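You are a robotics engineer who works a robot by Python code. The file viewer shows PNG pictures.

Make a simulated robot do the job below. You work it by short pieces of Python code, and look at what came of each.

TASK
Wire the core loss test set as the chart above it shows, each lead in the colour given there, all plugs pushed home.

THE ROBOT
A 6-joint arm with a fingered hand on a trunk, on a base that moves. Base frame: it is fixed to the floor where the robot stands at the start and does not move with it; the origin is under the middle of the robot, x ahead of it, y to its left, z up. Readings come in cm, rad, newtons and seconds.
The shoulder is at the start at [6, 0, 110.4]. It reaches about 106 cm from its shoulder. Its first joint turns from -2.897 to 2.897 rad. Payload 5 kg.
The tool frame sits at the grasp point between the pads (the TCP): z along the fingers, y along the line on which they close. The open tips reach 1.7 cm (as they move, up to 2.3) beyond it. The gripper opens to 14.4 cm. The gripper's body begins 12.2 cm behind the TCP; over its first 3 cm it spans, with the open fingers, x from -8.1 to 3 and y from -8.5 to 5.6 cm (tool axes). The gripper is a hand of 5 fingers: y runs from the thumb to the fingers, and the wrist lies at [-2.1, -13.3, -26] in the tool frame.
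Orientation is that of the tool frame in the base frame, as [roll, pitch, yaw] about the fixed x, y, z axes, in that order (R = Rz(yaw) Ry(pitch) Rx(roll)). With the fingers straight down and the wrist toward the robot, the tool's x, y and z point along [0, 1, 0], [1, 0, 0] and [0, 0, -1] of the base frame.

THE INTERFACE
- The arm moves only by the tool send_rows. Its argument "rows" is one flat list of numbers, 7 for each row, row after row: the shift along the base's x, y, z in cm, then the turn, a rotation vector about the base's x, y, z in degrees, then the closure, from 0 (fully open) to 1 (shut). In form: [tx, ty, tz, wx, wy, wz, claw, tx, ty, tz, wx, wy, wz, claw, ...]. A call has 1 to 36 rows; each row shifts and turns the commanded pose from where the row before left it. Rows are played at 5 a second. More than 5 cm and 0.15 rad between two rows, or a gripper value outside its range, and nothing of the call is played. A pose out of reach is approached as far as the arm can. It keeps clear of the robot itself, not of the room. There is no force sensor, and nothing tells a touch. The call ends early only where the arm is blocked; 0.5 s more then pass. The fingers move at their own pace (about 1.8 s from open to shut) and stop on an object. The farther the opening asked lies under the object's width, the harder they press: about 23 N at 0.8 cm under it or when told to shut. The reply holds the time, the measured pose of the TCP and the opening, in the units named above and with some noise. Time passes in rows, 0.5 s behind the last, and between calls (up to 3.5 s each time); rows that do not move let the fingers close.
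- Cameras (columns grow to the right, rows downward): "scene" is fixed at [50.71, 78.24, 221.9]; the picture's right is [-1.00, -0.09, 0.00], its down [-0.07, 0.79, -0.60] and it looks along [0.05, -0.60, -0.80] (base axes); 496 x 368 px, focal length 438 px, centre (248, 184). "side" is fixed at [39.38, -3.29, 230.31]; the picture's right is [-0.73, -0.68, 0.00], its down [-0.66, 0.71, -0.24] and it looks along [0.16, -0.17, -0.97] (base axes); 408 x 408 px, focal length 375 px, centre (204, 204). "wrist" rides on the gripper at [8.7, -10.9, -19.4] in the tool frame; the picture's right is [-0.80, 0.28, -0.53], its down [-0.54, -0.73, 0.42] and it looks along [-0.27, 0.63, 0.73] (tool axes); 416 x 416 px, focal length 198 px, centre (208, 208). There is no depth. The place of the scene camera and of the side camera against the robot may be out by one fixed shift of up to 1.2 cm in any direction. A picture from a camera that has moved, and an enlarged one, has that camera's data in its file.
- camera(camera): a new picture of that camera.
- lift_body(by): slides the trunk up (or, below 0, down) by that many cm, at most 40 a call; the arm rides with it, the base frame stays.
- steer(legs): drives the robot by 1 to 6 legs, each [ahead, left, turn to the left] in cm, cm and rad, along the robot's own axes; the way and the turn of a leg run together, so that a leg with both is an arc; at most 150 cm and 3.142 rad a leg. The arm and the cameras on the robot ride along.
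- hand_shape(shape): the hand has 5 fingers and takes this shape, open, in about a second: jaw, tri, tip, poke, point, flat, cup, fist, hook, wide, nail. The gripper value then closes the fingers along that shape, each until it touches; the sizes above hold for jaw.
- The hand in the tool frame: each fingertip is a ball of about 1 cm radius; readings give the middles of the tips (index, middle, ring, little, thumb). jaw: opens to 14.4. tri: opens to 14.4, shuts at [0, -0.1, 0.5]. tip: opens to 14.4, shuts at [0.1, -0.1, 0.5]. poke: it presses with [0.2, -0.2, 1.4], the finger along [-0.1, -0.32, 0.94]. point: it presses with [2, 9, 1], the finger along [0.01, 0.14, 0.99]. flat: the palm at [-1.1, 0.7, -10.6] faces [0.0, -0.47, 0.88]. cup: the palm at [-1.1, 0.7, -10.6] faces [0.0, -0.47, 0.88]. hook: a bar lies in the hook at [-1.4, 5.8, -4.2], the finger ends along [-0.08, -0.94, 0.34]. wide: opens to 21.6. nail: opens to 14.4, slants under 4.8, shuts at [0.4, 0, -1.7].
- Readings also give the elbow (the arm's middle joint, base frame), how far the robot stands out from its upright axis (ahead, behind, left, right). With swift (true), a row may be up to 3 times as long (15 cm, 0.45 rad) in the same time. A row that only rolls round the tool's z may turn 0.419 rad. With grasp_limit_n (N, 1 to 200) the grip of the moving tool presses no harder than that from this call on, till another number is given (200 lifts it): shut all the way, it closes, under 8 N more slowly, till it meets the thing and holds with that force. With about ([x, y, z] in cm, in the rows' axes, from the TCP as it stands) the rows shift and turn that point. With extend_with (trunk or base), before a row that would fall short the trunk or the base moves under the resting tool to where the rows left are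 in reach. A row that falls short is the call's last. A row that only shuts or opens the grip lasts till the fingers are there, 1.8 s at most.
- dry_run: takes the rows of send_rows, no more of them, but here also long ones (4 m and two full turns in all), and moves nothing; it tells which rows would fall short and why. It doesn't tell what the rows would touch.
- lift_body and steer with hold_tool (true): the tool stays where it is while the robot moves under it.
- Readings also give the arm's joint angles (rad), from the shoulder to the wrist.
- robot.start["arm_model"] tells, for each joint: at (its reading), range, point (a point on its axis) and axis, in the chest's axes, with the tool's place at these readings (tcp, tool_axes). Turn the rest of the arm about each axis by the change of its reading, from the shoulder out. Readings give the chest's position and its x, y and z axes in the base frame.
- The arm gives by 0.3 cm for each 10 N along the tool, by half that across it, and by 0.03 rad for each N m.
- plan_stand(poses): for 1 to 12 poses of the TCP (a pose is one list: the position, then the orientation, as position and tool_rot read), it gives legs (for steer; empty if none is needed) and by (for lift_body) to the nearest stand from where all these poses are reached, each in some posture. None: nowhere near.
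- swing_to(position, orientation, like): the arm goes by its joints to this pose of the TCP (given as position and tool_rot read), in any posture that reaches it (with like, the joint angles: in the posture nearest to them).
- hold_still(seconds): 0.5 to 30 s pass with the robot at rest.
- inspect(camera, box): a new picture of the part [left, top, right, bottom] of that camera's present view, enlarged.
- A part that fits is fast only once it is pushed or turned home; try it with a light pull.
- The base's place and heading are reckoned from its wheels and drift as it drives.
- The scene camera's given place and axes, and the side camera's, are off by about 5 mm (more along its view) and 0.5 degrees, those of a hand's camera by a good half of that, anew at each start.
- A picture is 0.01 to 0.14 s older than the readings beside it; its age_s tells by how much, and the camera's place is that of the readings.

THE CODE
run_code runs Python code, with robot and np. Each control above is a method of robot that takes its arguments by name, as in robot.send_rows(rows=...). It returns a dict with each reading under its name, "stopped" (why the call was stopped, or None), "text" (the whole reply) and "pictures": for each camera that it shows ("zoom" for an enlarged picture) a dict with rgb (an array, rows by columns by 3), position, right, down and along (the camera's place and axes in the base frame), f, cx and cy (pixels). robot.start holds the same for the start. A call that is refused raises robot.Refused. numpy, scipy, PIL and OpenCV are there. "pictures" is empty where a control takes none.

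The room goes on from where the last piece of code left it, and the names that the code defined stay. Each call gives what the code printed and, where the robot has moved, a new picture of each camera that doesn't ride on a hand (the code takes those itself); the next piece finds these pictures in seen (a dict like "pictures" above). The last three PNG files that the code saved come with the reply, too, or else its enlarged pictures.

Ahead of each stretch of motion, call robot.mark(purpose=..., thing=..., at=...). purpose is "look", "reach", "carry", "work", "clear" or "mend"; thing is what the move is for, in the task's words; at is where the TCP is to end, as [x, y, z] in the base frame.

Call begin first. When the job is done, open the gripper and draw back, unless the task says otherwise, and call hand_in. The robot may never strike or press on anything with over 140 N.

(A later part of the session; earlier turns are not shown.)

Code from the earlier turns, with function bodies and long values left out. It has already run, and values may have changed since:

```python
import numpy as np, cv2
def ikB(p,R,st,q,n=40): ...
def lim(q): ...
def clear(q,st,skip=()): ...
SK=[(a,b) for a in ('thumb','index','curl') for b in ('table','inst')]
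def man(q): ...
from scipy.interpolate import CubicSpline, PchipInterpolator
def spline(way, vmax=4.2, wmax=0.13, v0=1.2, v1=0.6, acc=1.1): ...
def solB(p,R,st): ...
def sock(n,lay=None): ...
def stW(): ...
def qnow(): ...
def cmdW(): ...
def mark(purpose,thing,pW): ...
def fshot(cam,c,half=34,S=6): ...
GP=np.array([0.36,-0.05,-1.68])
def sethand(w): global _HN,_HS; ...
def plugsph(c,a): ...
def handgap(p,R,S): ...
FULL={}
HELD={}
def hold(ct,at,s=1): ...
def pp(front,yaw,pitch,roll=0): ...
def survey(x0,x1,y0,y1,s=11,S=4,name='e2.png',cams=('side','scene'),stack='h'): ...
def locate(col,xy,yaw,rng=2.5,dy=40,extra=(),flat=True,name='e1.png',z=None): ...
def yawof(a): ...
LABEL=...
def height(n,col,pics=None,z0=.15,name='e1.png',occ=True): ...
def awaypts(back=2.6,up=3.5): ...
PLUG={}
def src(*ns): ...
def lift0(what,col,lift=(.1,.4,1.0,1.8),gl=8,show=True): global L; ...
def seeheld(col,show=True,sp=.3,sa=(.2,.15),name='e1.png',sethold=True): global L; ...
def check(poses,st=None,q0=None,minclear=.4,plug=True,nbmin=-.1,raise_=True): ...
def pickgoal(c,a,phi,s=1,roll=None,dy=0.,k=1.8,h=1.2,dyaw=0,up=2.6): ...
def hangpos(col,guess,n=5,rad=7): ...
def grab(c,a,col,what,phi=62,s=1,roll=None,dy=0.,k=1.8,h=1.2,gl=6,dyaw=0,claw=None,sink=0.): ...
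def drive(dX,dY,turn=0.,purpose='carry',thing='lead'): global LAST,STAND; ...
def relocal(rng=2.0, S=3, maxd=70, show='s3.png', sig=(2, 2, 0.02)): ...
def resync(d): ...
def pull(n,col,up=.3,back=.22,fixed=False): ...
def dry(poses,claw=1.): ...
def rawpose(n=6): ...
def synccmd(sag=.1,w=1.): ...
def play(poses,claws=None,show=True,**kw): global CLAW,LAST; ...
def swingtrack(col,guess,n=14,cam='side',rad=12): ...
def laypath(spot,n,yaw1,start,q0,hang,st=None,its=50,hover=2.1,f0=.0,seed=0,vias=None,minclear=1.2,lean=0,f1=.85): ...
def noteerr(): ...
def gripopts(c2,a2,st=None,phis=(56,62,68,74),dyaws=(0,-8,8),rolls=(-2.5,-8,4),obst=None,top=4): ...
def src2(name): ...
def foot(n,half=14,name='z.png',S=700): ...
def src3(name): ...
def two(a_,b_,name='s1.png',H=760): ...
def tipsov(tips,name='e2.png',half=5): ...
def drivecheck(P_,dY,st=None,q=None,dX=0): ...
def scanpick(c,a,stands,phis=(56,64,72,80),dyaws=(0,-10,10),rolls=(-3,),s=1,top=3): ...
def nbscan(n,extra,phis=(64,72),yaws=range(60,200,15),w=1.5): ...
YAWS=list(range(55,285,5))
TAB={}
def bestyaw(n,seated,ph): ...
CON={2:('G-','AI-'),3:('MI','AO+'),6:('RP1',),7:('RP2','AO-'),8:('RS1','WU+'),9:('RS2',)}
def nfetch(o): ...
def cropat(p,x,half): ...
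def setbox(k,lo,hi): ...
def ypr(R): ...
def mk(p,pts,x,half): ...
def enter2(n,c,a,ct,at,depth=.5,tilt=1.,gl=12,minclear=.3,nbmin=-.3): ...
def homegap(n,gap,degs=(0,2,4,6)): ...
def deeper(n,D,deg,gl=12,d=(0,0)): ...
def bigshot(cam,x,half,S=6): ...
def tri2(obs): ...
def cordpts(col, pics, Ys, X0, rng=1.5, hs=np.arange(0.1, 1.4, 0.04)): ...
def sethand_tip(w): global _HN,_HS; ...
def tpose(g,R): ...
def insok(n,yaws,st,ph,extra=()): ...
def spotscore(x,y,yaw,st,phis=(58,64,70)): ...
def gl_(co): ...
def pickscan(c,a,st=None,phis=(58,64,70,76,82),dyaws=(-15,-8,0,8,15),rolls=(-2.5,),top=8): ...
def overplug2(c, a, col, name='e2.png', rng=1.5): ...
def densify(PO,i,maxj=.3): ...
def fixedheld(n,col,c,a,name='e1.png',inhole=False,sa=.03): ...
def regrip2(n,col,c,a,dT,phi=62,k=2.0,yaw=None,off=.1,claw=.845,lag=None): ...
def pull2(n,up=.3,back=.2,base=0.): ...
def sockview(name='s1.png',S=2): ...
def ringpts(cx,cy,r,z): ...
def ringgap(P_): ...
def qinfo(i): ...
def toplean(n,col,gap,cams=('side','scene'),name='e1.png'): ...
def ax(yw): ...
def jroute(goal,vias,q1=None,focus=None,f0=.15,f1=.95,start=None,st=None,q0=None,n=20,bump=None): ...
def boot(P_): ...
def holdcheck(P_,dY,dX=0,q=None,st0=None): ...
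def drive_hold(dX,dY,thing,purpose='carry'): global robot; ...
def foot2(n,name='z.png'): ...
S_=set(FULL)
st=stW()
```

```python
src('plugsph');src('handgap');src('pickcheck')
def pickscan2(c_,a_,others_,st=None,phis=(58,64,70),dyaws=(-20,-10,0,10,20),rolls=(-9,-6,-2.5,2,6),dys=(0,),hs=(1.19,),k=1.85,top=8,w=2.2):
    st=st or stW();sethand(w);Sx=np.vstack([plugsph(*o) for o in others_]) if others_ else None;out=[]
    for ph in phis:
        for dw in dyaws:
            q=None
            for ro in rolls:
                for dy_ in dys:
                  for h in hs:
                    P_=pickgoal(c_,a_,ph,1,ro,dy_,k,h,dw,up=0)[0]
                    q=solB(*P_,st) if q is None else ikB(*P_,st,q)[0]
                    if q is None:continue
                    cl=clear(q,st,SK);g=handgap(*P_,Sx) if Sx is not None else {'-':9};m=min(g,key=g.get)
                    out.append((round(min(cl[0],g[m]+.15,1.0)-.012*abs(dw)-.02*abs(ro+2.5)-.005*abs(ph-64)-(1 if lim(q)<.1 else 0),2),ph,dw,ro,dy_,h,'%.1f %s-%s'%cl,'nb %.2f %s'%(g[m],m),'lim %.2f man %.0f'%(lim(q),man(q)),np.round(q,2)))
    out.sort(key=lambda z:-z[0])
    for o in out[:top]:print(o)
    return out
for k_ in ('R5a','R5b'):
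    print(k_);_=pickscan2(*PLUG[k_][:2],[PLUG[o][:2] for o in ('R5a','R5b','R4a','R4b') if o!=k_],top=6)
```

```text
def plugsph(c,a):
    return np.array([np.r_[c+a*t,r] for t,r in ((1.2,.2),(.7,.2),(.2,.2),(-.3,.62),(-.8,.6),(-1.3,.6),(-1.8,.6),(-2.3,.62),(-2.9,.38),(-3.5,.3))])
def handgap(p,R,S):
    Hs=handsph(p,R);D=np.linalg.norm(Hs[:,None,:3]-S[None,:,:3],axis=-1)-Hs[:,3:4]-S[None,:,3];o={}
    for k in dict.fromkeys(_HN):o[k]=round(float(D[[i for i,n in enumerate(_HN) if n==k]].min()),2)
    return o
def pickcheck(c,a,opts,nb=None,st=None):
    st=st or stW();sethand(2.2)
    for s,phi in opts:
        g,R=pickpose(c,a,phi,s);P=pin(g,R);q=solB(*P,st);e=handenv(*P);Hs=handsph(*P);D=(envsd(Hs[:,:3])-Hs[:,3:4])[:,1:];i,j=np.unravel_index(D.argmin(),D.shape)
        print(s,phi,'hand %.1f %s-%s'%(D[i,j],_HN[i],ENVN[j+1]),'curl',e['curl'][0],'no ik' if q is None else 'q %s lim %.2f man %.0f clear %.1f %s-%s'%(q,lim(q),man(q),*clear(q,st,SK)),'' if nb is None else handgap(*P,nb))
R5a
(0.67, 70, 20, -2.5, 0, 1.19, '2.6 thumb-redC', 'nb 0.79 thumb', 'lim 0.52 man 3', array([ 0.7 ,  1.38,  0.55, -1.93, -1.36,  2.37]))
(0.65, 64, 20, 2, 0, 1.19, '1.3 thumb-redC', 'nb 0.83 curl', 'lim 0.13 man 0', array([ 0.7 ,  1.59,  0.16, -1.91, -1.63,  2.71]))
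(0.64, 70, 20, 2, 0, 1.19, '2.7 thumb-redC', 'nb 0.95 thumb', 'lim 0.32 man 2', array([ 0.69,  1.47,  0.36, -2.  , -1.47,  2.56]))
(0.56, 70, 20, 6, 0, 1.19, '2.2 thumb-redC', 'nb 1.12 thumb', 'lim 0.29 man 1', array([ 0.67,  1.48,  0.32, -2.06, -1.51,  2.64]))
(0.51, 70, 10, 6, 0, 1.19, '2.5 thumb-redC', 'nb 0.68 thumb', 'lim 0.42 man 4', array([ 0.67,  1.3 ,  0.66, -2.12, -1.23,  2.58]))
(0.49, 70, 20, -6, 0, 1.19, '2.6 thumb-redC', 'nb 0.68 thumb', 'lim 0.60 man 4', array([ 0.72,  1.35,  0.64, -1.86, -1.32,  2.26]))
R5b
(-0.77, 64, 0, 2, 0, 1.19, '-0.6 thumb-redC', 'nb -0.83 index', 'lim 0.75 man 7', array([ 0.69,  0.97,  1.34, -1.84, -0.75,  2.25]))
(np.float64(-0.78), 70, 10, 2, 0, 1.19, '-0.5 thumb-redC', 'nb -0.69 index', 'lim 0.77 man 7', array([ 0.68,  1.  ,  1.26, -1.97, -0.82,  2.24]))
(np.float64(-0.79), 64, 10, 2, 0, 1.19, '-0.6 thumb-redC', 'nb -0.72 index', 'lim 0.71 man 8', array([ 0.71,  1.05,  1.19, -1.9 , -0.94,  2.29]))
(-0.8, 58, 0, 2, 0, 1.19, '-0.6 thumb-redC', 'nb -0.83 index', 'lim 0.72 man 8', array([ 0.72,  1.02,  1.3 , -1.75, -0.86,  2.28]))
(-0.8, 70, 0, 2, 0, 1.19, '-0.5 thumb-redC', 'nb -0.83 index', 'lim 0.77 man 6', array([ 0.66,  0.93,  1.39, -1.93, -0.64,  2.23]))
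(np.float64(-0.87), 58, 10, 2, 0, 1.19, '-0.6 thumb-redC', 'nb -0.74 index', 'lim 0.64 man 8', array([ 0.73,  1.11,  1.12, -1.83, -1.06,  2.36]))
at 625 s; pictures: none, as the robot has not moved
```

```python
c5,a5=locate('r',(93.2,-70.6),98)
oth=[PLUG[o][:2] for o in ('R5b','R4a','R4b')]
o_=pickscan2(c5,a5,oth,phis=(66,72),dyaws=(0,5,10,15),rolls=(-2.5,0,2),top=0)
for o in sorted(o_,key=lambda z:z[1:4]):print(o[1:4],o[6:])
```

```text
plug c [ 93.2  -70.57  86.7 ] yaw 98.1 pitch -0.1 n [71, 61] inl 132 tip sd [0.02 0.02 0.03] ang sd [0.32 0.47]
(66, 0, -2.5) ('1.9 thumb-redC', 'nb -0.11 thumb', 'lim 0.73 man 7', array([ 0.71,  1.15,  1.02, -1.87, -0.96,  2.27]))
(66, 0, 0) ('2.0 thumb-redC', 'nb 0.02 thumb', 'lim 0.63 man 7', array([ 0.7 ,  1.17,  0.97, -1.94, -0.99,  2.37]))
(66, 0, 2) ('2.1 thumb-redC', 'nb 0.14 thumb', 'lim 0.55 man 6', array([ 0.69,  1.18,  0.93, -1.99, -1.01,  2.45]))
(66, 5, -2.5) ('2.1 thumb-redC', 'nb 0.14 thumb', 'lim 0.69 man 6', array([ 0.71,  1.21,  0.9 , -1.89, -1.07,  2.31]))
(66, 5, 0) ('2.1 thumb-redC', 'nb 0.24 thumb', 'lim 0.60 man 6', array([ 0.7 ,  1.23,  0.85, -1.95, -1.1 ,  2.4 ]))
(66, 5, 2) ('2.2 thumb-redC', 'nb 0.32 thumb', 'lim 0.53 man 6', array([ 0.7 ,  1.24,  0.81, -2.  , -1.13,  2.47]))
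(66, 10, -2.5) ('2.2 thumb-redC', 'nb 0.38 thumb', 'lim 0.65 man 5', array([ 0.72,  1.28,  0.77, -1.9 , -1.2 ,  2.36]))
(66, 10, 0) ('2.3 thumb-redC', 'nb 0.46 thumb', 'lim 0.56 man 5', array([ 0.71,  1.3 ,  0.71, -1.95, -1.23,  2.44]))
(66, 10, 2) ('2.3 thumb-redC', 'nb 0.53 thumb', 'lim 0.49 man 4', array([ 0.7 ,  1.32,  0.66, -1.99, -1.26,  2.51]))
(66, 15, -2.5) ('2.4 thumb-redC', 'nb 0.64 thumb', 'lim 0.55 man 4', array([ 0.72,  1.37,  0.59, -1.9 , -1.34,  2.42]))
(66, 15, 0) ('2.5 thumb-redC', 'nb 0.71 thumb', 'lim 0.47 man 3', array([ 0.71,  1.41,  0.51, -1.94, -1.38,  2.51]))
(66, 15, 2) ('2.5 thumb-redC', 'nb 0.77 thumb', 'lim 0.38 man 2', array([ 0.7 ,  1.45,  0.41, -1.97, -1.43,  2.6 ]))
(72, 0, -2.5) ('1.9 thumb-redC', 'nb -0.13 thumb', 'lim 0.81 man 7', array([ 0.68,  1.09,  1.11, -1.93, -0.83,  2.19]))
(72, 0, 0) ('2.0 thumb-redC', 'nb 0.01 thumb', 'lim 0.70 man 7', array([ 0.67,  1.1 ,  1.06, -2.02, -0.86,  2.3 ]))
(72, 0, 2) ('2.1 thumb-redC', 'nb 0.13 thumb', 'lim 0.62 man 7', array([ 0.67,  1.12,  1.02, -2.08, -0.89,  2.38]))
(72, 5, -2.5) ('2.0 thumb-redC', 'nb 0.11 thumb', 'lim 0.79 man 7', array([ 0.69,  1.13,  1.02, -1.95, -0.94,  2.21]))
(72, 5, 0) ('2.1 thumb-redC', 'nb 0.22 thumb', 'lim 0.69 man 7', array([ 0.68,  1.15,  0.97, -2.02, -0.96,  2.31]))
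(72, 5, 2) ('2.2 thumb-redC', 'nb 0.30 thumb', 'lim 0.62 man 6', array([ 0.67,  1.17,  0.93, -2.07, -0.99,  2.38]))
(72, 10, -2.5) ('2.2 thumb-redC', 'nb 0.35 thumb', 'lim 0.77 man 6', array([ 0.69,  1.19,  0.91, -1.96, -1.05,  2.23]))
(72, 10, 0) ('2.3 thumb-redC', 'nb 0.44 thumb', 'lim 0.68 man 6', array([ 0.68,  1.2 ,  0.86, -2.02, -1.08,  2.32]))
(72, 10, 2) ('2.3 thumb-redC', 'nb 0.51 thumb', 'lim 0.61 man 6', array([ 0.68,  1.22,  0.82, -2.07, -1.11,  2.39]))
(72, 15, -2.5) ('2.4 thumb-redC', 'nb 0.61 thumb', 'lim 0.74 man 5', array([ 0.7 ,  1.25,  0.79, -1.96, -1.16,  2.26]))
(72, 15, 0) ('2.5 thumb-redC', 'nb 0.68 thumb', 'lim 0.66 man 5', array([ 0.69,  1.27,  0.74, -2.01, -1.2 ,  2.35]))
(72, 15, 2) ('2.5 thumb-redC', 'nb 0.75 thumb', 'lim 0.59 man 5', array([ 0.68,  1.29,  0.69, -2.05, -1.23,  2.42]))
at 625 s; pictures: e1.png
```

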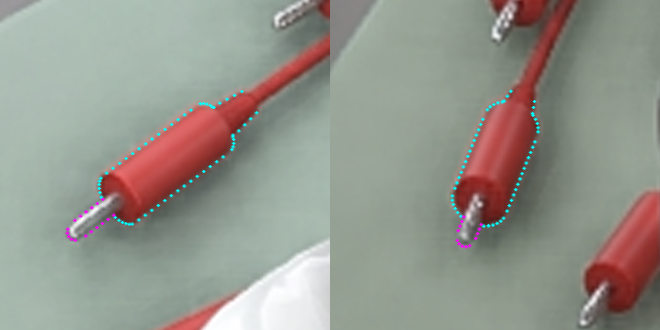

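```python
sethand(2.2)
goal=pickgoal(c5,a5,68,1,0,0,1.85,1.19,10,up=2.8)[0]
aw=awaypts(2.0,4.0);gg=goal[0]+goal[1]@GP
way=jroute(goal,aw+[[84,-52,102],gg+[-1.5,3,6]],f0=.15,f1=.9,n=26)
PO=spline([cmdW()]+way,v1=.5);i=check(PO,plug=False,raise_=False);print(np.round(np.array(i['qs'])[::2],2))
print([(np.round(P_[0]+P_[1]@GP,0).tolist(),float(np.round(clear(q,stW(),SK)[0],1)),clear(q,stW(),SK)[1:]) for P_,q in zip(PO,i['qs'])][::2]);dry(PO,.845)
```

```text
n 26 lim 0.57 man 5.4 jump 0.15 clear 2.3 index-card@0 seated 0.8 plug 9.0
[[ 0.45  1.02  1.35 -1.34 -1.88  0.04]
 [ 0.48  0.92  1.37 -1.35 -1.92  0.19]
 [ 0.52  0.89  1.32 -1.4  -1.9   0.49]
 [ 0.55  0.88  1.27 -1.46 -1.85  0.75]
 [ 0.56  0.88  1.21 -1.53 -1.78  1.  ]
 [ 0.58  0.9   1.16 -1.6  -1.71  1.24]
 [ 0.6   0.93  1.09 -1.67 -1.64  1.47]
 [ 0.61  0.96  1.03 -1.74 -1.56  1.7 ]
 [ 0.63  1.    0.98 -1.81 -1.48  1.92]
 [ 0.65  1.03  0.94 -1.88 -1.39  2.12]
 [ 0.67  1.06  0.93 -1.94 -1.28  2.31]
 [ 0.68  1.1   0.91 -1.98 -1.19  2.43]
 [ 0.7   1.19  0.81 -1.98 -1.2   2.43]]
[([82.0, -42.0, 95.0], 2.3, ('index', 'card')), ([82.0, -45.0, 100.0], 3.2, ('index', 'card')), ([83.0, -49.0, 101.0], 5.3, ('index', 'card')), ([84.0, -52.0, 102.0], 7.6, ('index', 'card')), ([85.0, -54.0, 102.0], 10.1, ('index', 'card')), ([86.0, -57.0, 101.0], 10.4, ('thumb', 'yel')), ([87.0, -59.0, 101.0], 10.2, ('thumb', 'yel')), ([88.0, -62.0, 100.0], 9.8, ('thumb', 'yel')), ([89.0, -64.0, 99.0], 9.5, ('index', 'yel')), ([91.0, -67.0, 98.0], 8.8, ('index', 'yel')), ([92.0, -69.0, 97.0], 8.6, ('thumb', 'redC')), ([93.0, -71.0, 94.0], 6.6, ('thumb', 'redC')), ([93.0, -72.0, 91.0], 4.1, ('thumb', 'redC'))]
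every row is in reach
fingertips at the last pose, as now bent (base frame): [[67.9, -96.5, 90.1], [65.2, -99.9, 94.3], [64.7, -102.5, 94.5], [64.6, -104.3, 94.8], [63.6, -96.6, 90.3]]
at 625 s; pictures: scene, side
```

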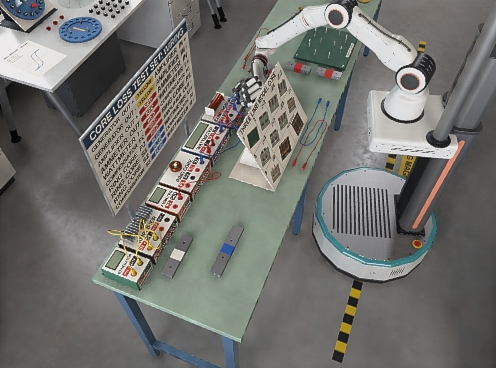

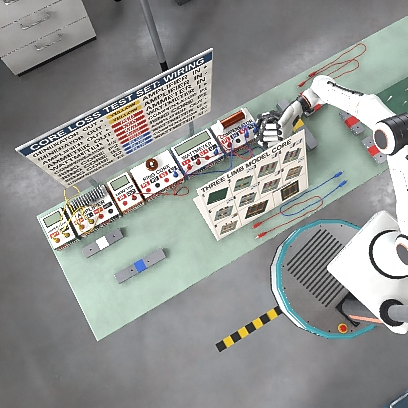

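```python
mark('reach','red lead for AMPLIFIER OUT + to AMMETER IN',goal[0])
play(PO,.845)
_=height('CS2','b',name='e3.png')
c,a=overplug2(c5,a5,'r')
```

```text
t 630.2 pinch [ 93.45 -72.85  90.23] err [-0.02 -0.44  0.14] [0.21 0.27 0.23] w 2.21 tips [0.38, 2.07, -1.51] [0.32, -2.18, -1.79] q [ 0.71  1.23  0.76 -1.98 -1.23  2.45] z 116.87
CS2 gap 0.03 sd 0.02 lean [-0.04  1.29] n [54, 58]
plug c [ 93.47 -70.06  86.68] yaw 98.3 pitch 0.2 n [53] inl 53 tip sd [0.02 0.01 0.03] ang sd [0.38 0.52]
offset [ 0.27  0.51 -0.03] dyaw 0.2
at 630 s; pictures: scene, side, e3.png, e2.png
```

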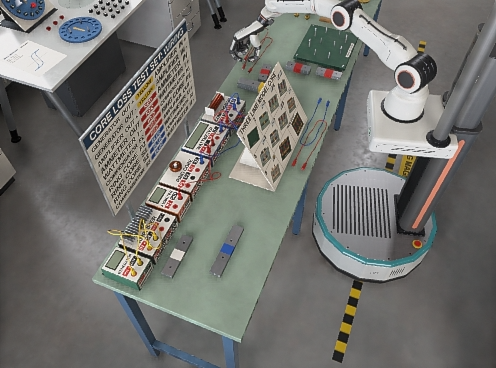

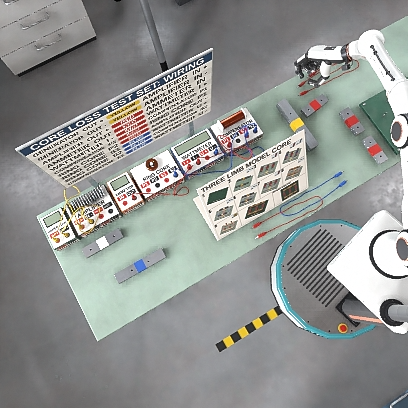

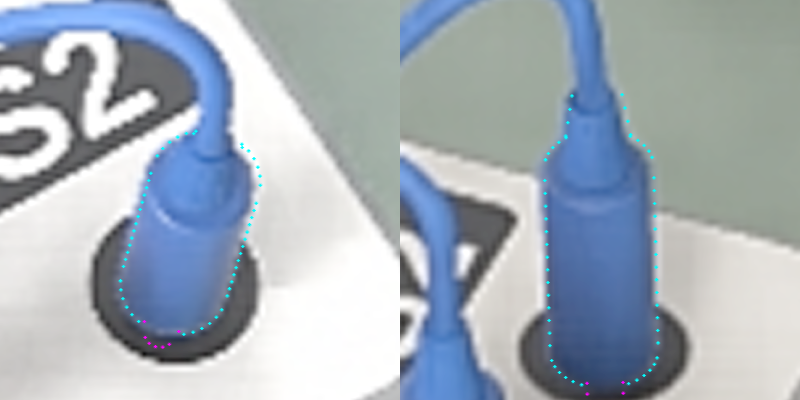

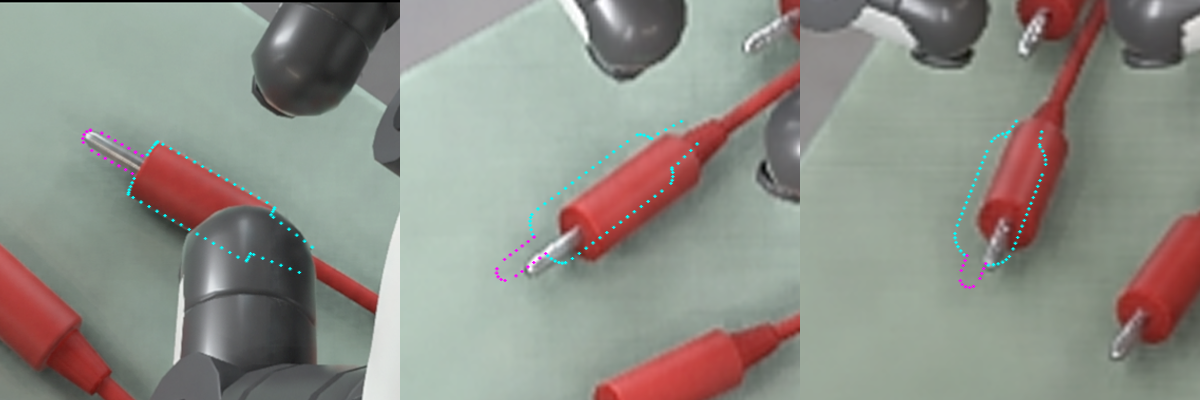

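```python
THG='red lead for AMPLIFIER OUT + to AMMETER IN'
w_=grab(c,a,'r',THG,phi=68,s=1,roll=0,dy=0,k=1.85,h=1.19,gl=6,dyaw=10,claw=.845)
lift0(THG,'r')
```

```text
clear (np.float64(2.5), 'thumb', 'redC', 2) lim 0.58
t 632.9 pinch [ 93.73 -72.18  87.56] err [-0.01 -0.29  0.3 ] [ 0.12  0.18 -0.07] w 0.48 tips [0.47, 1.1, -1.66] [0.33, -1.58, -1.76] q [ 0.7   1.28  0.74 -1.98 -1.2   2.42] z 116.87
t 634.4 pinch [ 93.69 -72.3   89.1 ] err [-0.05 -0.41  0.04] [0.12 0.19 0.45] w 0.46 tips [0.47, 1.1, -1.66] [0.33, -1.58, -1.76] q [ 0.69  1.26  0.73 -1.98 -1.23  2.45] z 116.87
plug c [ 92.6  -69.84  88.43] yaw 110.6 pitch -4.1 n [48, 20, 24] inl 87 tip sd [0.05 0.09 0.13] ang sd [0.75 1.48]
in hand: front [ 1.76 -0.31 -0.49] phi 72.1 side -2.3 grip at -1.70 offset [-0.22 -0.19  0.67]
at 634 s; pictures: scene, side, e1.png
```

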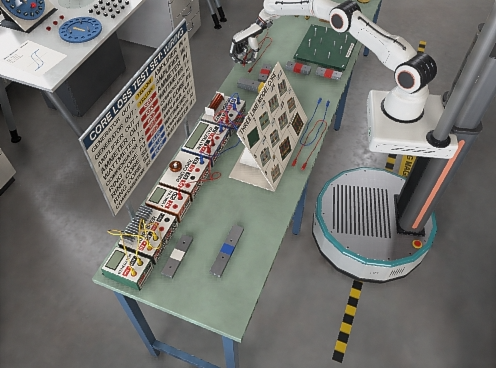

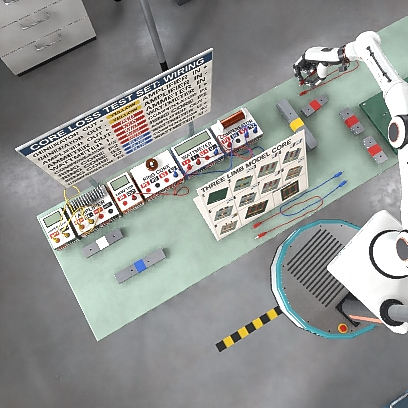

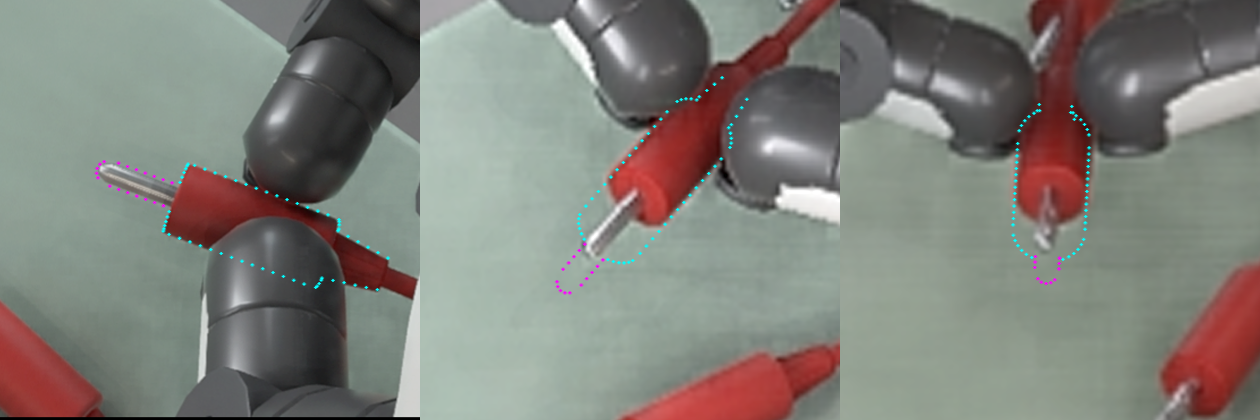

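```python
sethand(.5);st=stW();q0=qnow()
for xyz in [(88,-74,125),(86,-73,135),(84,-72,140),(80,-70,142)]:
    o=[]
    for yw in (110,130,150,170):
        for pt in (0,20,40,55,70):
            q,ok=ikB(*pp(xyz,yw,pt),st,np.array([.5,.6,.9,-2.0,-1.3,1.8]),80)
            if ok and lim(q)>.1:o.append((round(man(q),1),yw,pt,np.round(q,2).tolist()))
    o.sort(reverse=True);print(xyz,o[:4])
Pd=pp([52.5,st[1]-2,156],175,55);print(solB(*Pd,st))
```

```text
(88, -74, 125) [(np.float64(9.5), 170, 70, [0.77, 0.37, 1.43, -1.66, -1.24, 0.82]), (np.float64(8.8), 110, 40, [0.55, 0.36, 1.27, -2.75, -0.88, 2.57]), (np.float64(8.7), 150, 55, [0.68, 0.36, 1.34, -2.06, -1.04, 1.42]), (np.float64(8.1), 130, 40, [0.63, 0.43, 1.17, -2.35, -1.08, 2.09])]
(86, -73, 135) [(np.float64(8.9), 170, 70, [0.77, 0.29, 1.28, -1.72, -1.37, 1.08]), (np.float64(8.6), 130, 55, [0.57, 0.21, 1.29, -2.54, -0.92, 2.04]), (np.float64(8.2), 150, 70, [0.66, 0.13, 1.49, -2.02, -0.88, 1.2]), (np.float64(8.0), 150, 55, [0.67, 0.31, 1.16, -2.11, -1.24, 1.67])]
(84, -72, 140) [(np.float64(8.6), 170, 70, [0.77, 0.24, 1.23, -1.73, -1.44, 1.2]), (np.float64(8.6), 150, 70, [0.66, 0.08, 1.43, -2.08, -0.96, 1.34]), (np.float64(8.4), 130, 55, [0.56, 0.18, 1.21, -2.54, -1.05, 2.14]), (np.float64(7.5), 150, 55, [0.67, 0.28, 1.08, -2.11, -1.34, 1.79])]
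(80, -70, 142) [(np.float64(9.2), 170, 70, [0.78, 0.12, 1.34, -1.72, -1.46, 1.22]), (np.float64(9.0), 150, 70, [0.65, -0.04, 1.51, -2.1, -0.99, 1.39]), (np.float64(8.9), 130, 55, [0.54, 0.06, 1.3, -2.55, -1.07, 2.18]), (np.float64(8.3), 150, 55, [0.67, 0.15, 1.2, -2.11, -1.36, 1.81])]
[ 0.9  -0.28  1.25 -1.33 -2.33  2.11]
at 634 s; pictures: none, as the robot has not moved
```

```python
P1=pp([84,-73,143],160,60)
g_=cmdW()[0]+cmdW()[1]@GP
way=jroute(P1,[g_+[-1,-2,6],[89.5,-79,110],[87,-77,130]],q1=[.72,.25,1.15,-1.9,-1.4,1.5],f0=.05,f1=.9,n=24)
PO=spline([cmdW()]+way,vmax=3.6,v0=.8,v1=.5,acc=.8);i=check(PO);print(np.round(np.array(i['qs'])[::3],2));dry(PO)
mark('carry',THG,P1[0])
play(PO,1.0,grasp_limit_n=10)
survey(70,100,-112,-55,s=13,S=5)
```

```text
n 21 lim 0.55 man 5.4 jump 0.11 clear 4.4 thumb-redC@0 seated 31.0 plug 2.7
[[ 0.7   1.22  0.79 -1.98 -1.2   2.43]
 [ 0.73  1.07  0.87 -1.97 -1.26  2.35]
 [ 0.79  0.87  0.98 -1.92 -1.32  2.1 ]
 [ 0.8   0.65  1.1  -1.89 -1.32  1.79]
 [ 0.78  0.48  1.15 -1.89 -1.34  1.57]
 [ 0.76  0.36  1.11 -1.9  -1.39  1.48]
 [ 0.74  0.33  1.01 -1.92 -1.48  1.6 ]]
every row is in reach
fingertips at the last pose, as now bent (base frame): [[57.7, -93.1, 144.8], [54.4, -92.6, 150.5], [54.8, -93.6, 152.8], [55.3, -94.1, 154.5], [55.9, -95.2, 145.0]]
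t 638.9 pinch [ 84.43 -73.22 144.91] err [ 0.14 -0.31  0.08] [-0.18  0.24  0.09] w 0.32 tips [0.48, 1.11, -1.53] [0.33, -1.58, -1.76] q [ 0.74  0.35  0.93 -1.91 -1.54  1.67] z 116.91
at 643 s; pictures: scene, side, e2.png
```

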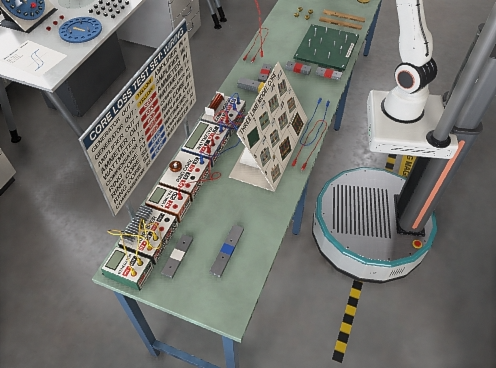

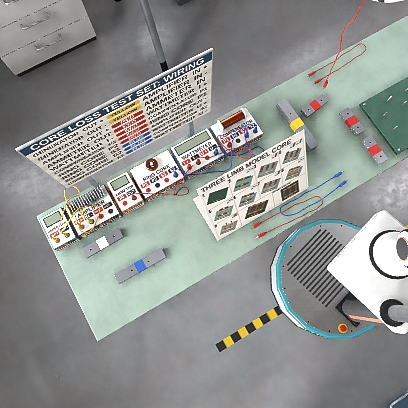

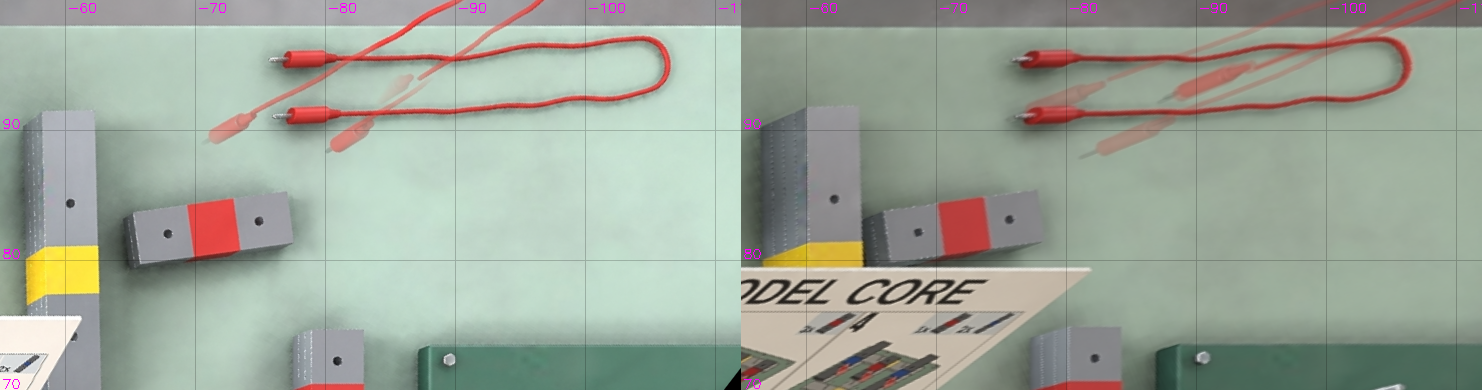

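```python
Pd=pp([52.5,-60,156],175,55)
way=jroute(Pd,[[70,-68,153]],f0=0,f1=1.0,n=16)
PO=spline([cmdW()]+way,vmax=2.6,v0=.4,v1=.3,acc=.45);i=check(PO);dry(PO)
print(drivecheck(Pd,64,q=i['q']))
mark('carry',THG,Pd[0])
play(PO,1.0,grasp_limit_n=10)
print(hangpos('r',[56,-60,105]))
```

```text
n 21 lim 0.51 man 6.7 jump 0.06 clear 33.0 upper-table@20 seated 55.9 plug 40.3
every row is in reach
fingertips at the last pose, as now bent (base frame): [[32.1, -70.3, 157.7], [29.1, -70.7, 163.9], [30.1, -71.6, 166.1], [30.7, -72.2, 167.7], [30.9, -72.7, 158.0]]
(np.float64(33.016402494261925), 'upper', 'table', np.float64(0.0))
t 653.1 pinch [ 52.88 -60.04 158.02] err [-0.04 -0.19  0.22] [-0.05  0.09  0.14] w 0.4 tips [0.48, 1.11, -1.53] [0.24, -1.57, -1.77] q [ 0.93 -0.25  1.22 -1.29 -2.38  2.13] z 116.79
scene 5 swing [0. 0. 0.]
side 5 swing [2.63 1.72 1.1 ]
[ 53.93 -64.66  99.27]
at 658 s; pictures: scene, side, 2713_zoom.png, 2714_zoom.png, 2715_zoom.png
```

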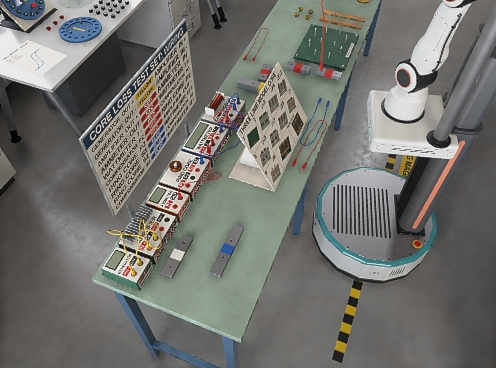

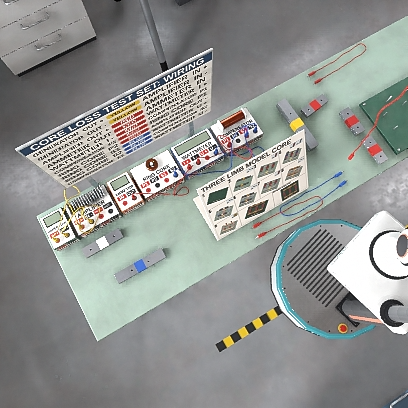

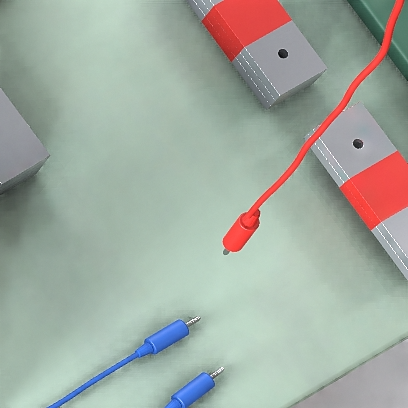

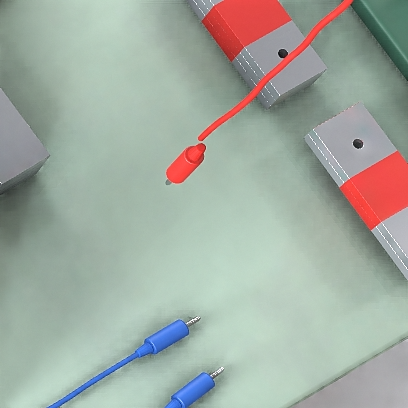

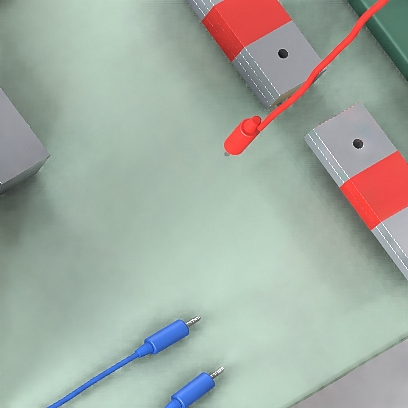

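```python
drive(-1.0,63.0,thing=THG)
sockview()
```

```text
stopped None base [ 11.46   5.08   0.24 116.8 ]
t 662.7 pinch [ 52.12   1.55 157.9 ] err [-0.21 -0.41  0.1 ] [-0.08  0.21 -0.47] w 0.26 tips [0.49, 1.05, -1.49] [0.3, -1.62, -1.8] q [ 0.93 -0.25  1.22 -1.29 -2.37  2.13] z 116.8
at 668 s; pictures: scene, side, s1.png
```

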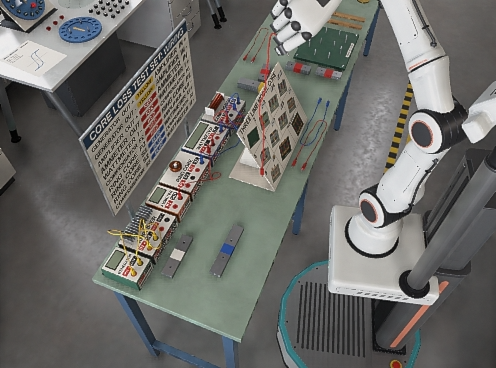

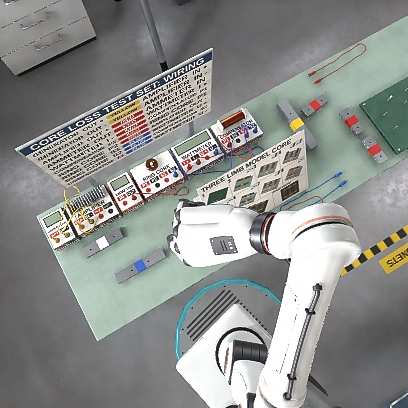

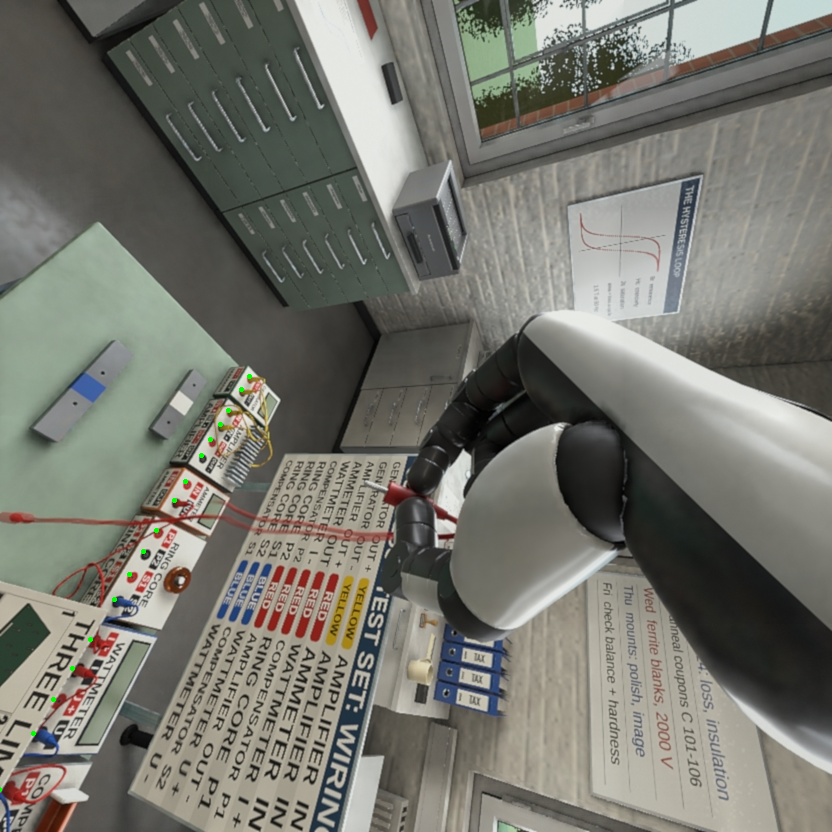

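```python
relocal(rng=2.0,maxd=110)
st=stW();print(st)
seeheld('r')
sethand(.5)
insok('AO+',[210,215,220,225,230,235],st,70);insok('MI',[115,120,125,130,135],st,70,extra=['AO+'])
sethand(2.2)
for hd in (195,200,205,210,215,220,225):
    row=[]
    for d_ in (30,34,38,42):
        xy=sock('AO+')[:2]+d_*ax(hd)[:2];row.append((np.round(xy).tolist(),round(spotscore(xy[0],xy[1],hd,st),1)))
    print(hd,row)
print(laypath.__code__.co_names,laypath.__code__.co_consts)
```

```text
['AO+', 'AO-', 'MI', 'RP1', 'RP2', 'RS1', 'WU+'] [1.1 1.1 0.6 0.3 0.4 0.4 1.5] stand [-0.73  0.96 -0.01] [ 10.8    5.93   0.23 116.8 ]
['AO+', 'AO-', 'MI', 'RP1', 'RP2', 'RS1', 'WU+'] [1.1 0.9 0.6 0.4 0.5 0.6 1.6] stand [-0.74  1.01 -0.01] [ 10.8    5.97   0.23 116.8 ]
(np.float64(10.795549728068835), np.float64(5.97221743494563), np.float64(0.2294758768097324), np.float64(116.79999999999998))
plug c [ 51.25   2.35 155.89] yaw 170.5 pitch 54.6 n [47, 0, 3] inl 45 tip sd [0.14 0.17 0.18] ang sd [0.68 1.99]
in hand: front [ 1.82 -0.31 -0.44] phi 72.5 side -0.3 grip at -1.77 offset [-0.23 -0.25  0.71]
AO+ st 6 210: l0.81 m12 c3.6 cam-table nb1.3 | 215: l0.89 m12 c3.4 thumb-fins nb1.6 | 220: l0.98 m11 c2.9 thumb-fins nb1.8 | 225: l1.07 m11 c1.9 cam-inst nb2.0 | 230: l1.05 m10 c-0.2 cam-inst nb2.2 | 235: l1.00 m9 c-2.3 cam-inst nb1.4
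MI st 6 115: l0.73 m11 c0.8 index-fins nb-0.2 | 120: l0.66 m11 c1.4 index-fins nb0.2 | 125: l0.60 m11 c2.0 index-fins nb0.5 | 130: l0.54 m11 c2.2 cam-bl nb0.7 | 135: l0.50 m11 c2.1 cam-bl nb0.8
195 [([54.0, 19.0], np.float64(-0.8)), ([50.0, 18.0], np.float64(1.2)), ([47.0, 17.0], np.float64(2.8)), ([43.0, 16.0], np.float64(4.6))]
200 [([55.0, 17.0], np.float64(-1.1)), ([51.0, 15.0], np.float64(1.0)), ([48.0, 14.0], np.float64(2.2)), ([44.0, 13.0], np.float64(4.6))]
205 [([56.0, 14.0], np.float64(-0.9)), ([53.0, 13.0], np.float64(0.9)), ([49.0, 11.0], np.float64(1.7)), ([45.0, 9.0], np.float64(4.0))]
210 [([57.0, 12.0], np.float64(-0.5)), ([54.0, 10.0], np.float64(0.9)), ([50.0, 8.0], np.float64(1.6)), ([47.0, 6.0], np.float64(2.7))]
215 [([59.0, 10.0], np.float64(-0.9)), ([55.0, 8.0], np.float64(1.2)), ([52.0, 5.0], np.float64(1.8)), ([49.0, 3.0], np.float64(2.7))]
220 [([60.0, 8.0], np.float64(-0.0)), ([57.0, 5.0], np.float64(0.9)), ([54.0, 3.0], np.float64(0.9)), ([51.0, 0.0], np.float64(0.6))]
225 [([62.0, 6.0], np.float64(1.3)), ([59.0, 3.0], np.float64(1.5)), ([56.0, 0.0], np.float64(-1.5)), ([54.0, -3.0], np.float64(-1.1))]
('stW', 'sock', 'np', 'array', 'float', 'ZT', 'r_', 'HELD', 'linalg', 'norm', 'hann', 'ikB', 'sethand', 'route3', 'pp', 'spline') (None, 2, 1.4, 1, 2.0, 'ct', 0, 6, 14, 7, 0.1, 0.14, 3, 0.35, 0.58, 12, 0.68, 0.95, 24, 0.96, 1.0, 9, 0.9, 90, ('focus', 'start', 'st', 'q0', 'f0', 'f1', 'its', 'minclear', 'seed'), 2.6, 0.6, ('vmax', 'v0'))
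at 668 s; pictures: s3.png, e1.png
```

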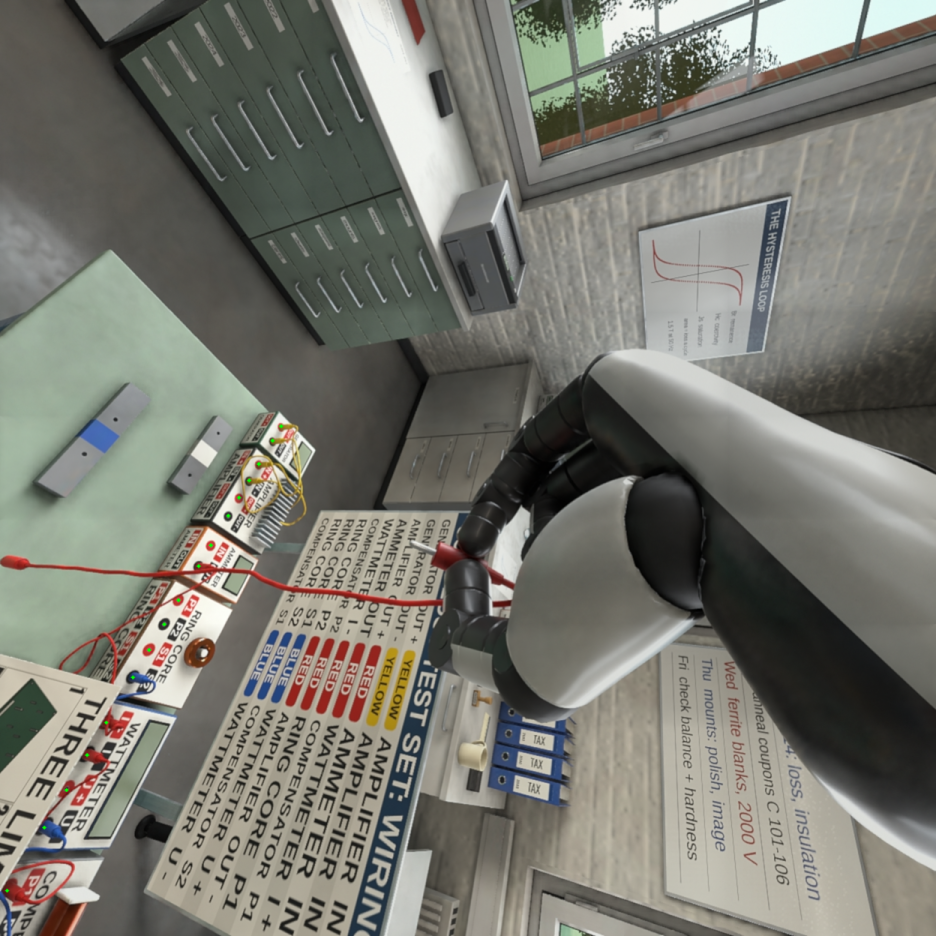

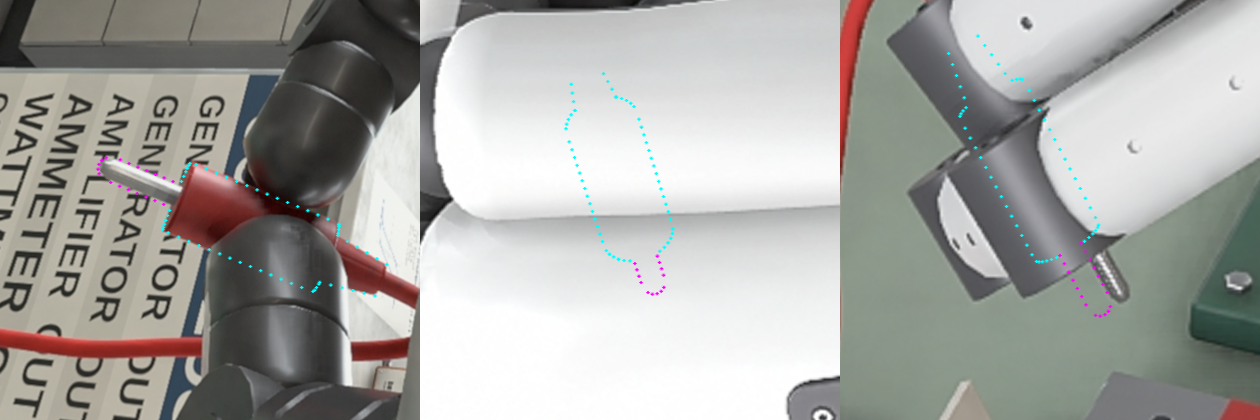

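```python
sethand(.5)
insok('AO+',[205,210,215,220,225,230],st,70,extra=['MI']);insok('MI',[120,125,130,135,140,150,160,170,180,190,200,210,220],st,70,extra=['AO+']);insok('MI',[120,130,140,150,160,170,180,190,200,210,220],st,70)
pA=fshot('side',[83,22,94],half=42,S=5);pB=fshot('scene',[83,22,94],half=42,S=5)
two(pA['rgb'],pB['rgb'])
```

```text
AO+ st 6 205: l0.74 m12 c3.6 cam-table nb1.1 | 210: l0.81 m12 c3.6 cam-table nb1.3 | 215: l0.89 m12 c3.4 thumb-fins nb0.9 | 220: l0.98 m11 c2.9 thumb-fins nb0.5 | 225: l1.07 m11 c1.9 cam-inst nb-0.1 | 230: l1.05 m10 c-0.2 cam-inst nb-0.6
MI st 6 120: l0.66 m11 c1.4 index-fins nb0.2 | 125: l0.60 m11 c2.0 index-fins nb0.5 | 130: l0.54 m11 c2.2 cam-bl nb0.7 | 135: l0.50 m11 c2.1 cam-bl nb0.8 | 140: l0.46 m11 c2.1 cam-bl nb0.8 | 150: l0.41 m11 c2.1 cam-bl nb0.8 | 160: l0.39 m11 c2.2 cam-bl nb0.9 | 170: l0.42 m11 c3.6 cam-table nb0.2 | 180: l0.49 m11 c3.6 cam-table nb-0.4 | 190: l0.59 m11 c1.6 fore-card nb-1.1 | 200: l0.71 m12 c-1.7 fore-card nb-1.6 | 210: l0.87 m12 c-4.3 fore-card nb-1.0 | 220: l1.05 m11 c-5.2 fore-card nb-0.3
MI st 6 120: l0.66 m11 c1.4 index-fins nb2.7 | 130: l0.54 m11 c2.2 cam-bl nb2.4 | 140: l0.46 m11 c2.1 cam-bl nb1.9 | 150: l0.41 m11 c2.1 cam-bl nb1.4 | 160: l0.39 m11 c2.2 cam-bl nb0.9 | 170: l0.42 m11 c3.6 cam-table nb0.2 | 180: l0.49 m11 c3.6 cam-table nb-0.4 | 190: l0.59 m11 c1.6 fore-card nb-1.1 | 200: l0.71 m12 c-1.7 fore-card nb-1.6 | 210: l0.87 m12 c-4.3 fore-card nb-1.0 | 220: l1.05 m11 c-5.2 fore-card nb-0.3
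at 668 s; pictures: s1.png
```

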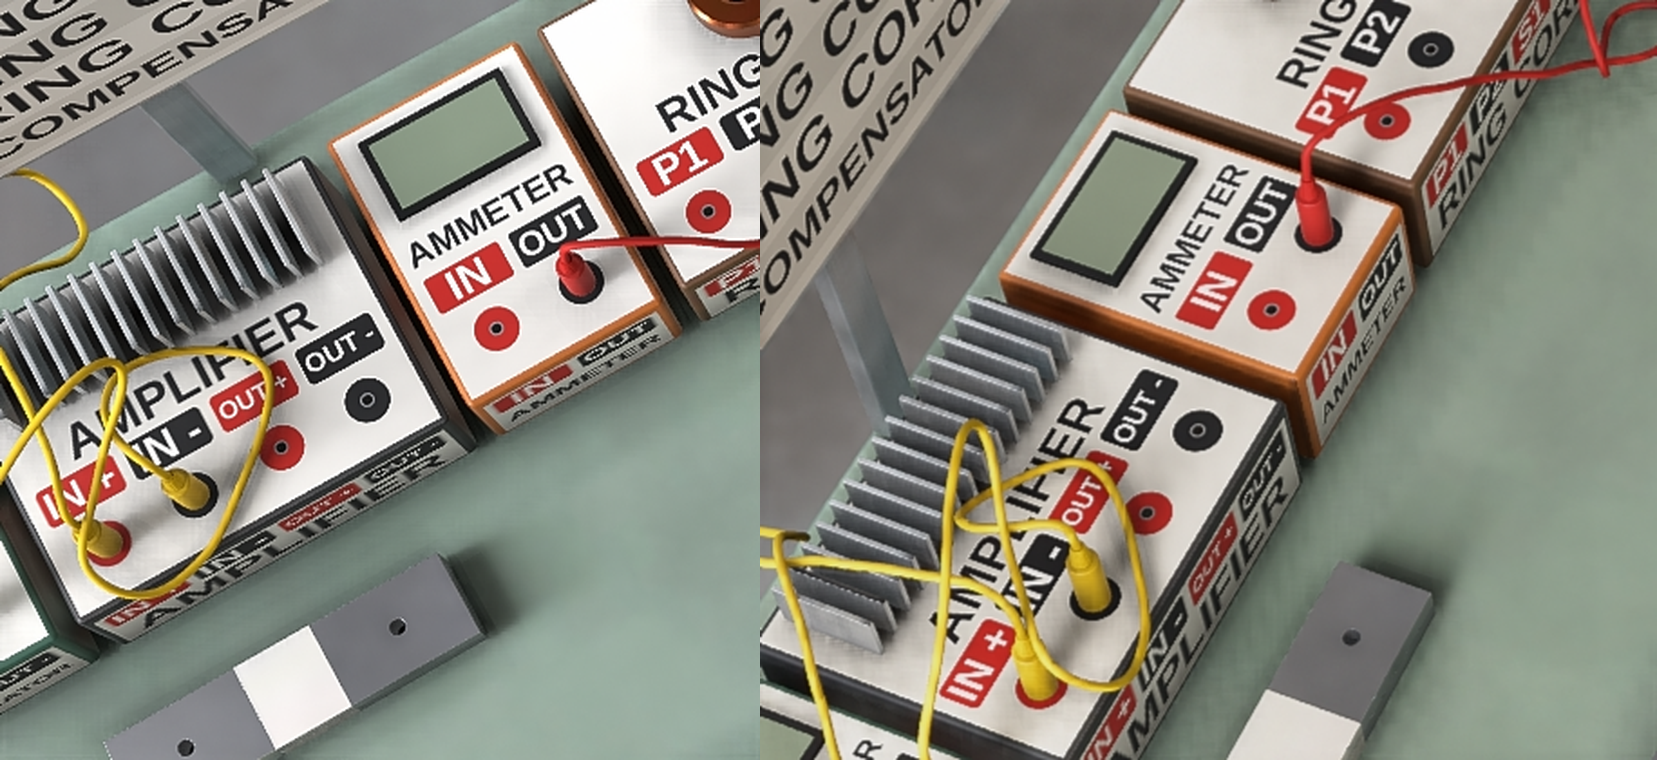

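```python
hp=hangpos('r',[55,2.5,104]);print(hp)
hold(np.array([1.82,-.31,-.5]),np.array([np.sin(np.radians(71)),0,np.cos(np.radians(71))]))
fr=cmdW()[0]+cmdW()[1]@HELD['ct'];print(fr,hp-fr)
```

```text
scene 5 swing [0. 0. 0.]
[ 56.2   -0.15 102.7 ]
[ 51.16   2.32 155.97] [  5.04  -2.47 -53.27]
at 668 s; pictures: 2761_zoom.png, 2762_zoom.png, 2763_zoom.png
```

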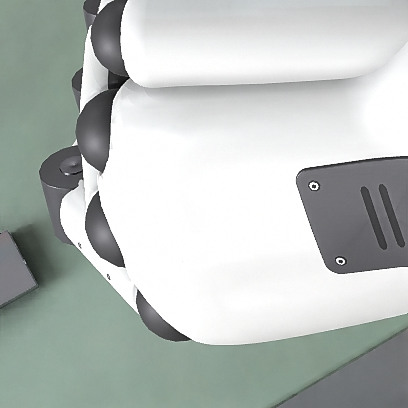

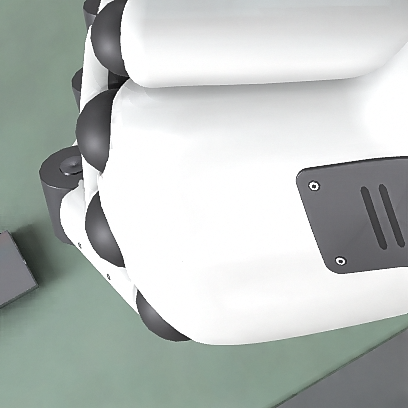

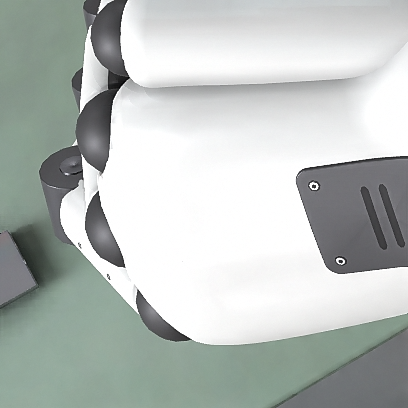

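```python
sethand(.5);so=sock('AO+')
def keypath(keys,focus=None,n=6):
    # keys: (front xyz,yaw,pitch); smooth in position, yaw and pitch
    K_=np.array([np.r_[k[0],k[1],k[2]] for k in keys],float);s=np.r_[0,np.cumsum(np.linalg.norm(np.diff(K_[:,:3],axis=0),axis=1)+1e-3)]
    cv=PchipInterpolator(s,K_);return [pp(v[:3],v[3],v[4]) for v in cv(np.linspace(0,s[-1],n*len(keys))[1:])]
y0_=ypr(cmdW()[1]) if True else None;print(y0_)
keys=[(fr,173,54),([48.5,8,146],176,56),([50.5,10,139],181,60),([58,13.5,129],192,68),([69,19,116],207,80),([79,24.3,103.5],218,88),([82.9,26.8,97.5],221,90),(so+[0,0,2.3],221,90)]
way=keypath(keys)
PO=spline([cmdW()]+way,vmax=2.8,v0=.5,v1=.4,acc=.5);i=check(PO,raise_=False);print(np.round(np.array(i['qs'])[::3],2));dry(PO)
```

```text
(173, 56, -2)
n 33 lim 0.37 man 7.2 jump 0.13 clear 2.7 fore-card@25 seated 2.2 plug 0.9
[[ 0.89 -0.26  1.24 -1.33 -2.36  2.13]
 [ 0.83 -0.4   1.46 -1.47 -2.24  1.99]
 [ 0.75 -0.56  1.78 -1.62 -2.    1.72]
 [ 0.67 -0.58  2.02 -1.68 -1.76  1.36]
 [ 0.58 -0.47  2.14 -1.66 -1.57  1.  ]
 [ 0.52 -0.29  2.19 -1.57 -1.46  0.62]
 [ 0.46 -0.04  2.16 -1.44 -1.44  0.28]
 [ 0.42  0.24  2.05 -1.33 -1.47  0.04]
 [ 0.37  0.52  1.87 -1.26 -1.53 -0.11]
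 [ 0.33  0.74  1.69 -1.22 -1.56 -0.16]
 [ 0.32  0.85  1.61 -1.21 -1.56 -0.2 ]]
would fall short: row 5, 6, 7, 8, 9, 10, 11, 12, 13, 14, 15, 16, 17, 18, 19, 20, 21, 22, 23, 24, 25, 26, 27, 28, 29, 30, 31, 32, 33 (row 5: the arm would meet the robot's body; short by 1.2 cm and 0.0 rad; another posture of the arm reaches the last pose; with extend_with the robot looks for a place from which the rows are in reach)
fingertips at the last pose, as now bent (base frame): [[88.2, 1.
at 668 s; pictures: scene, side
```

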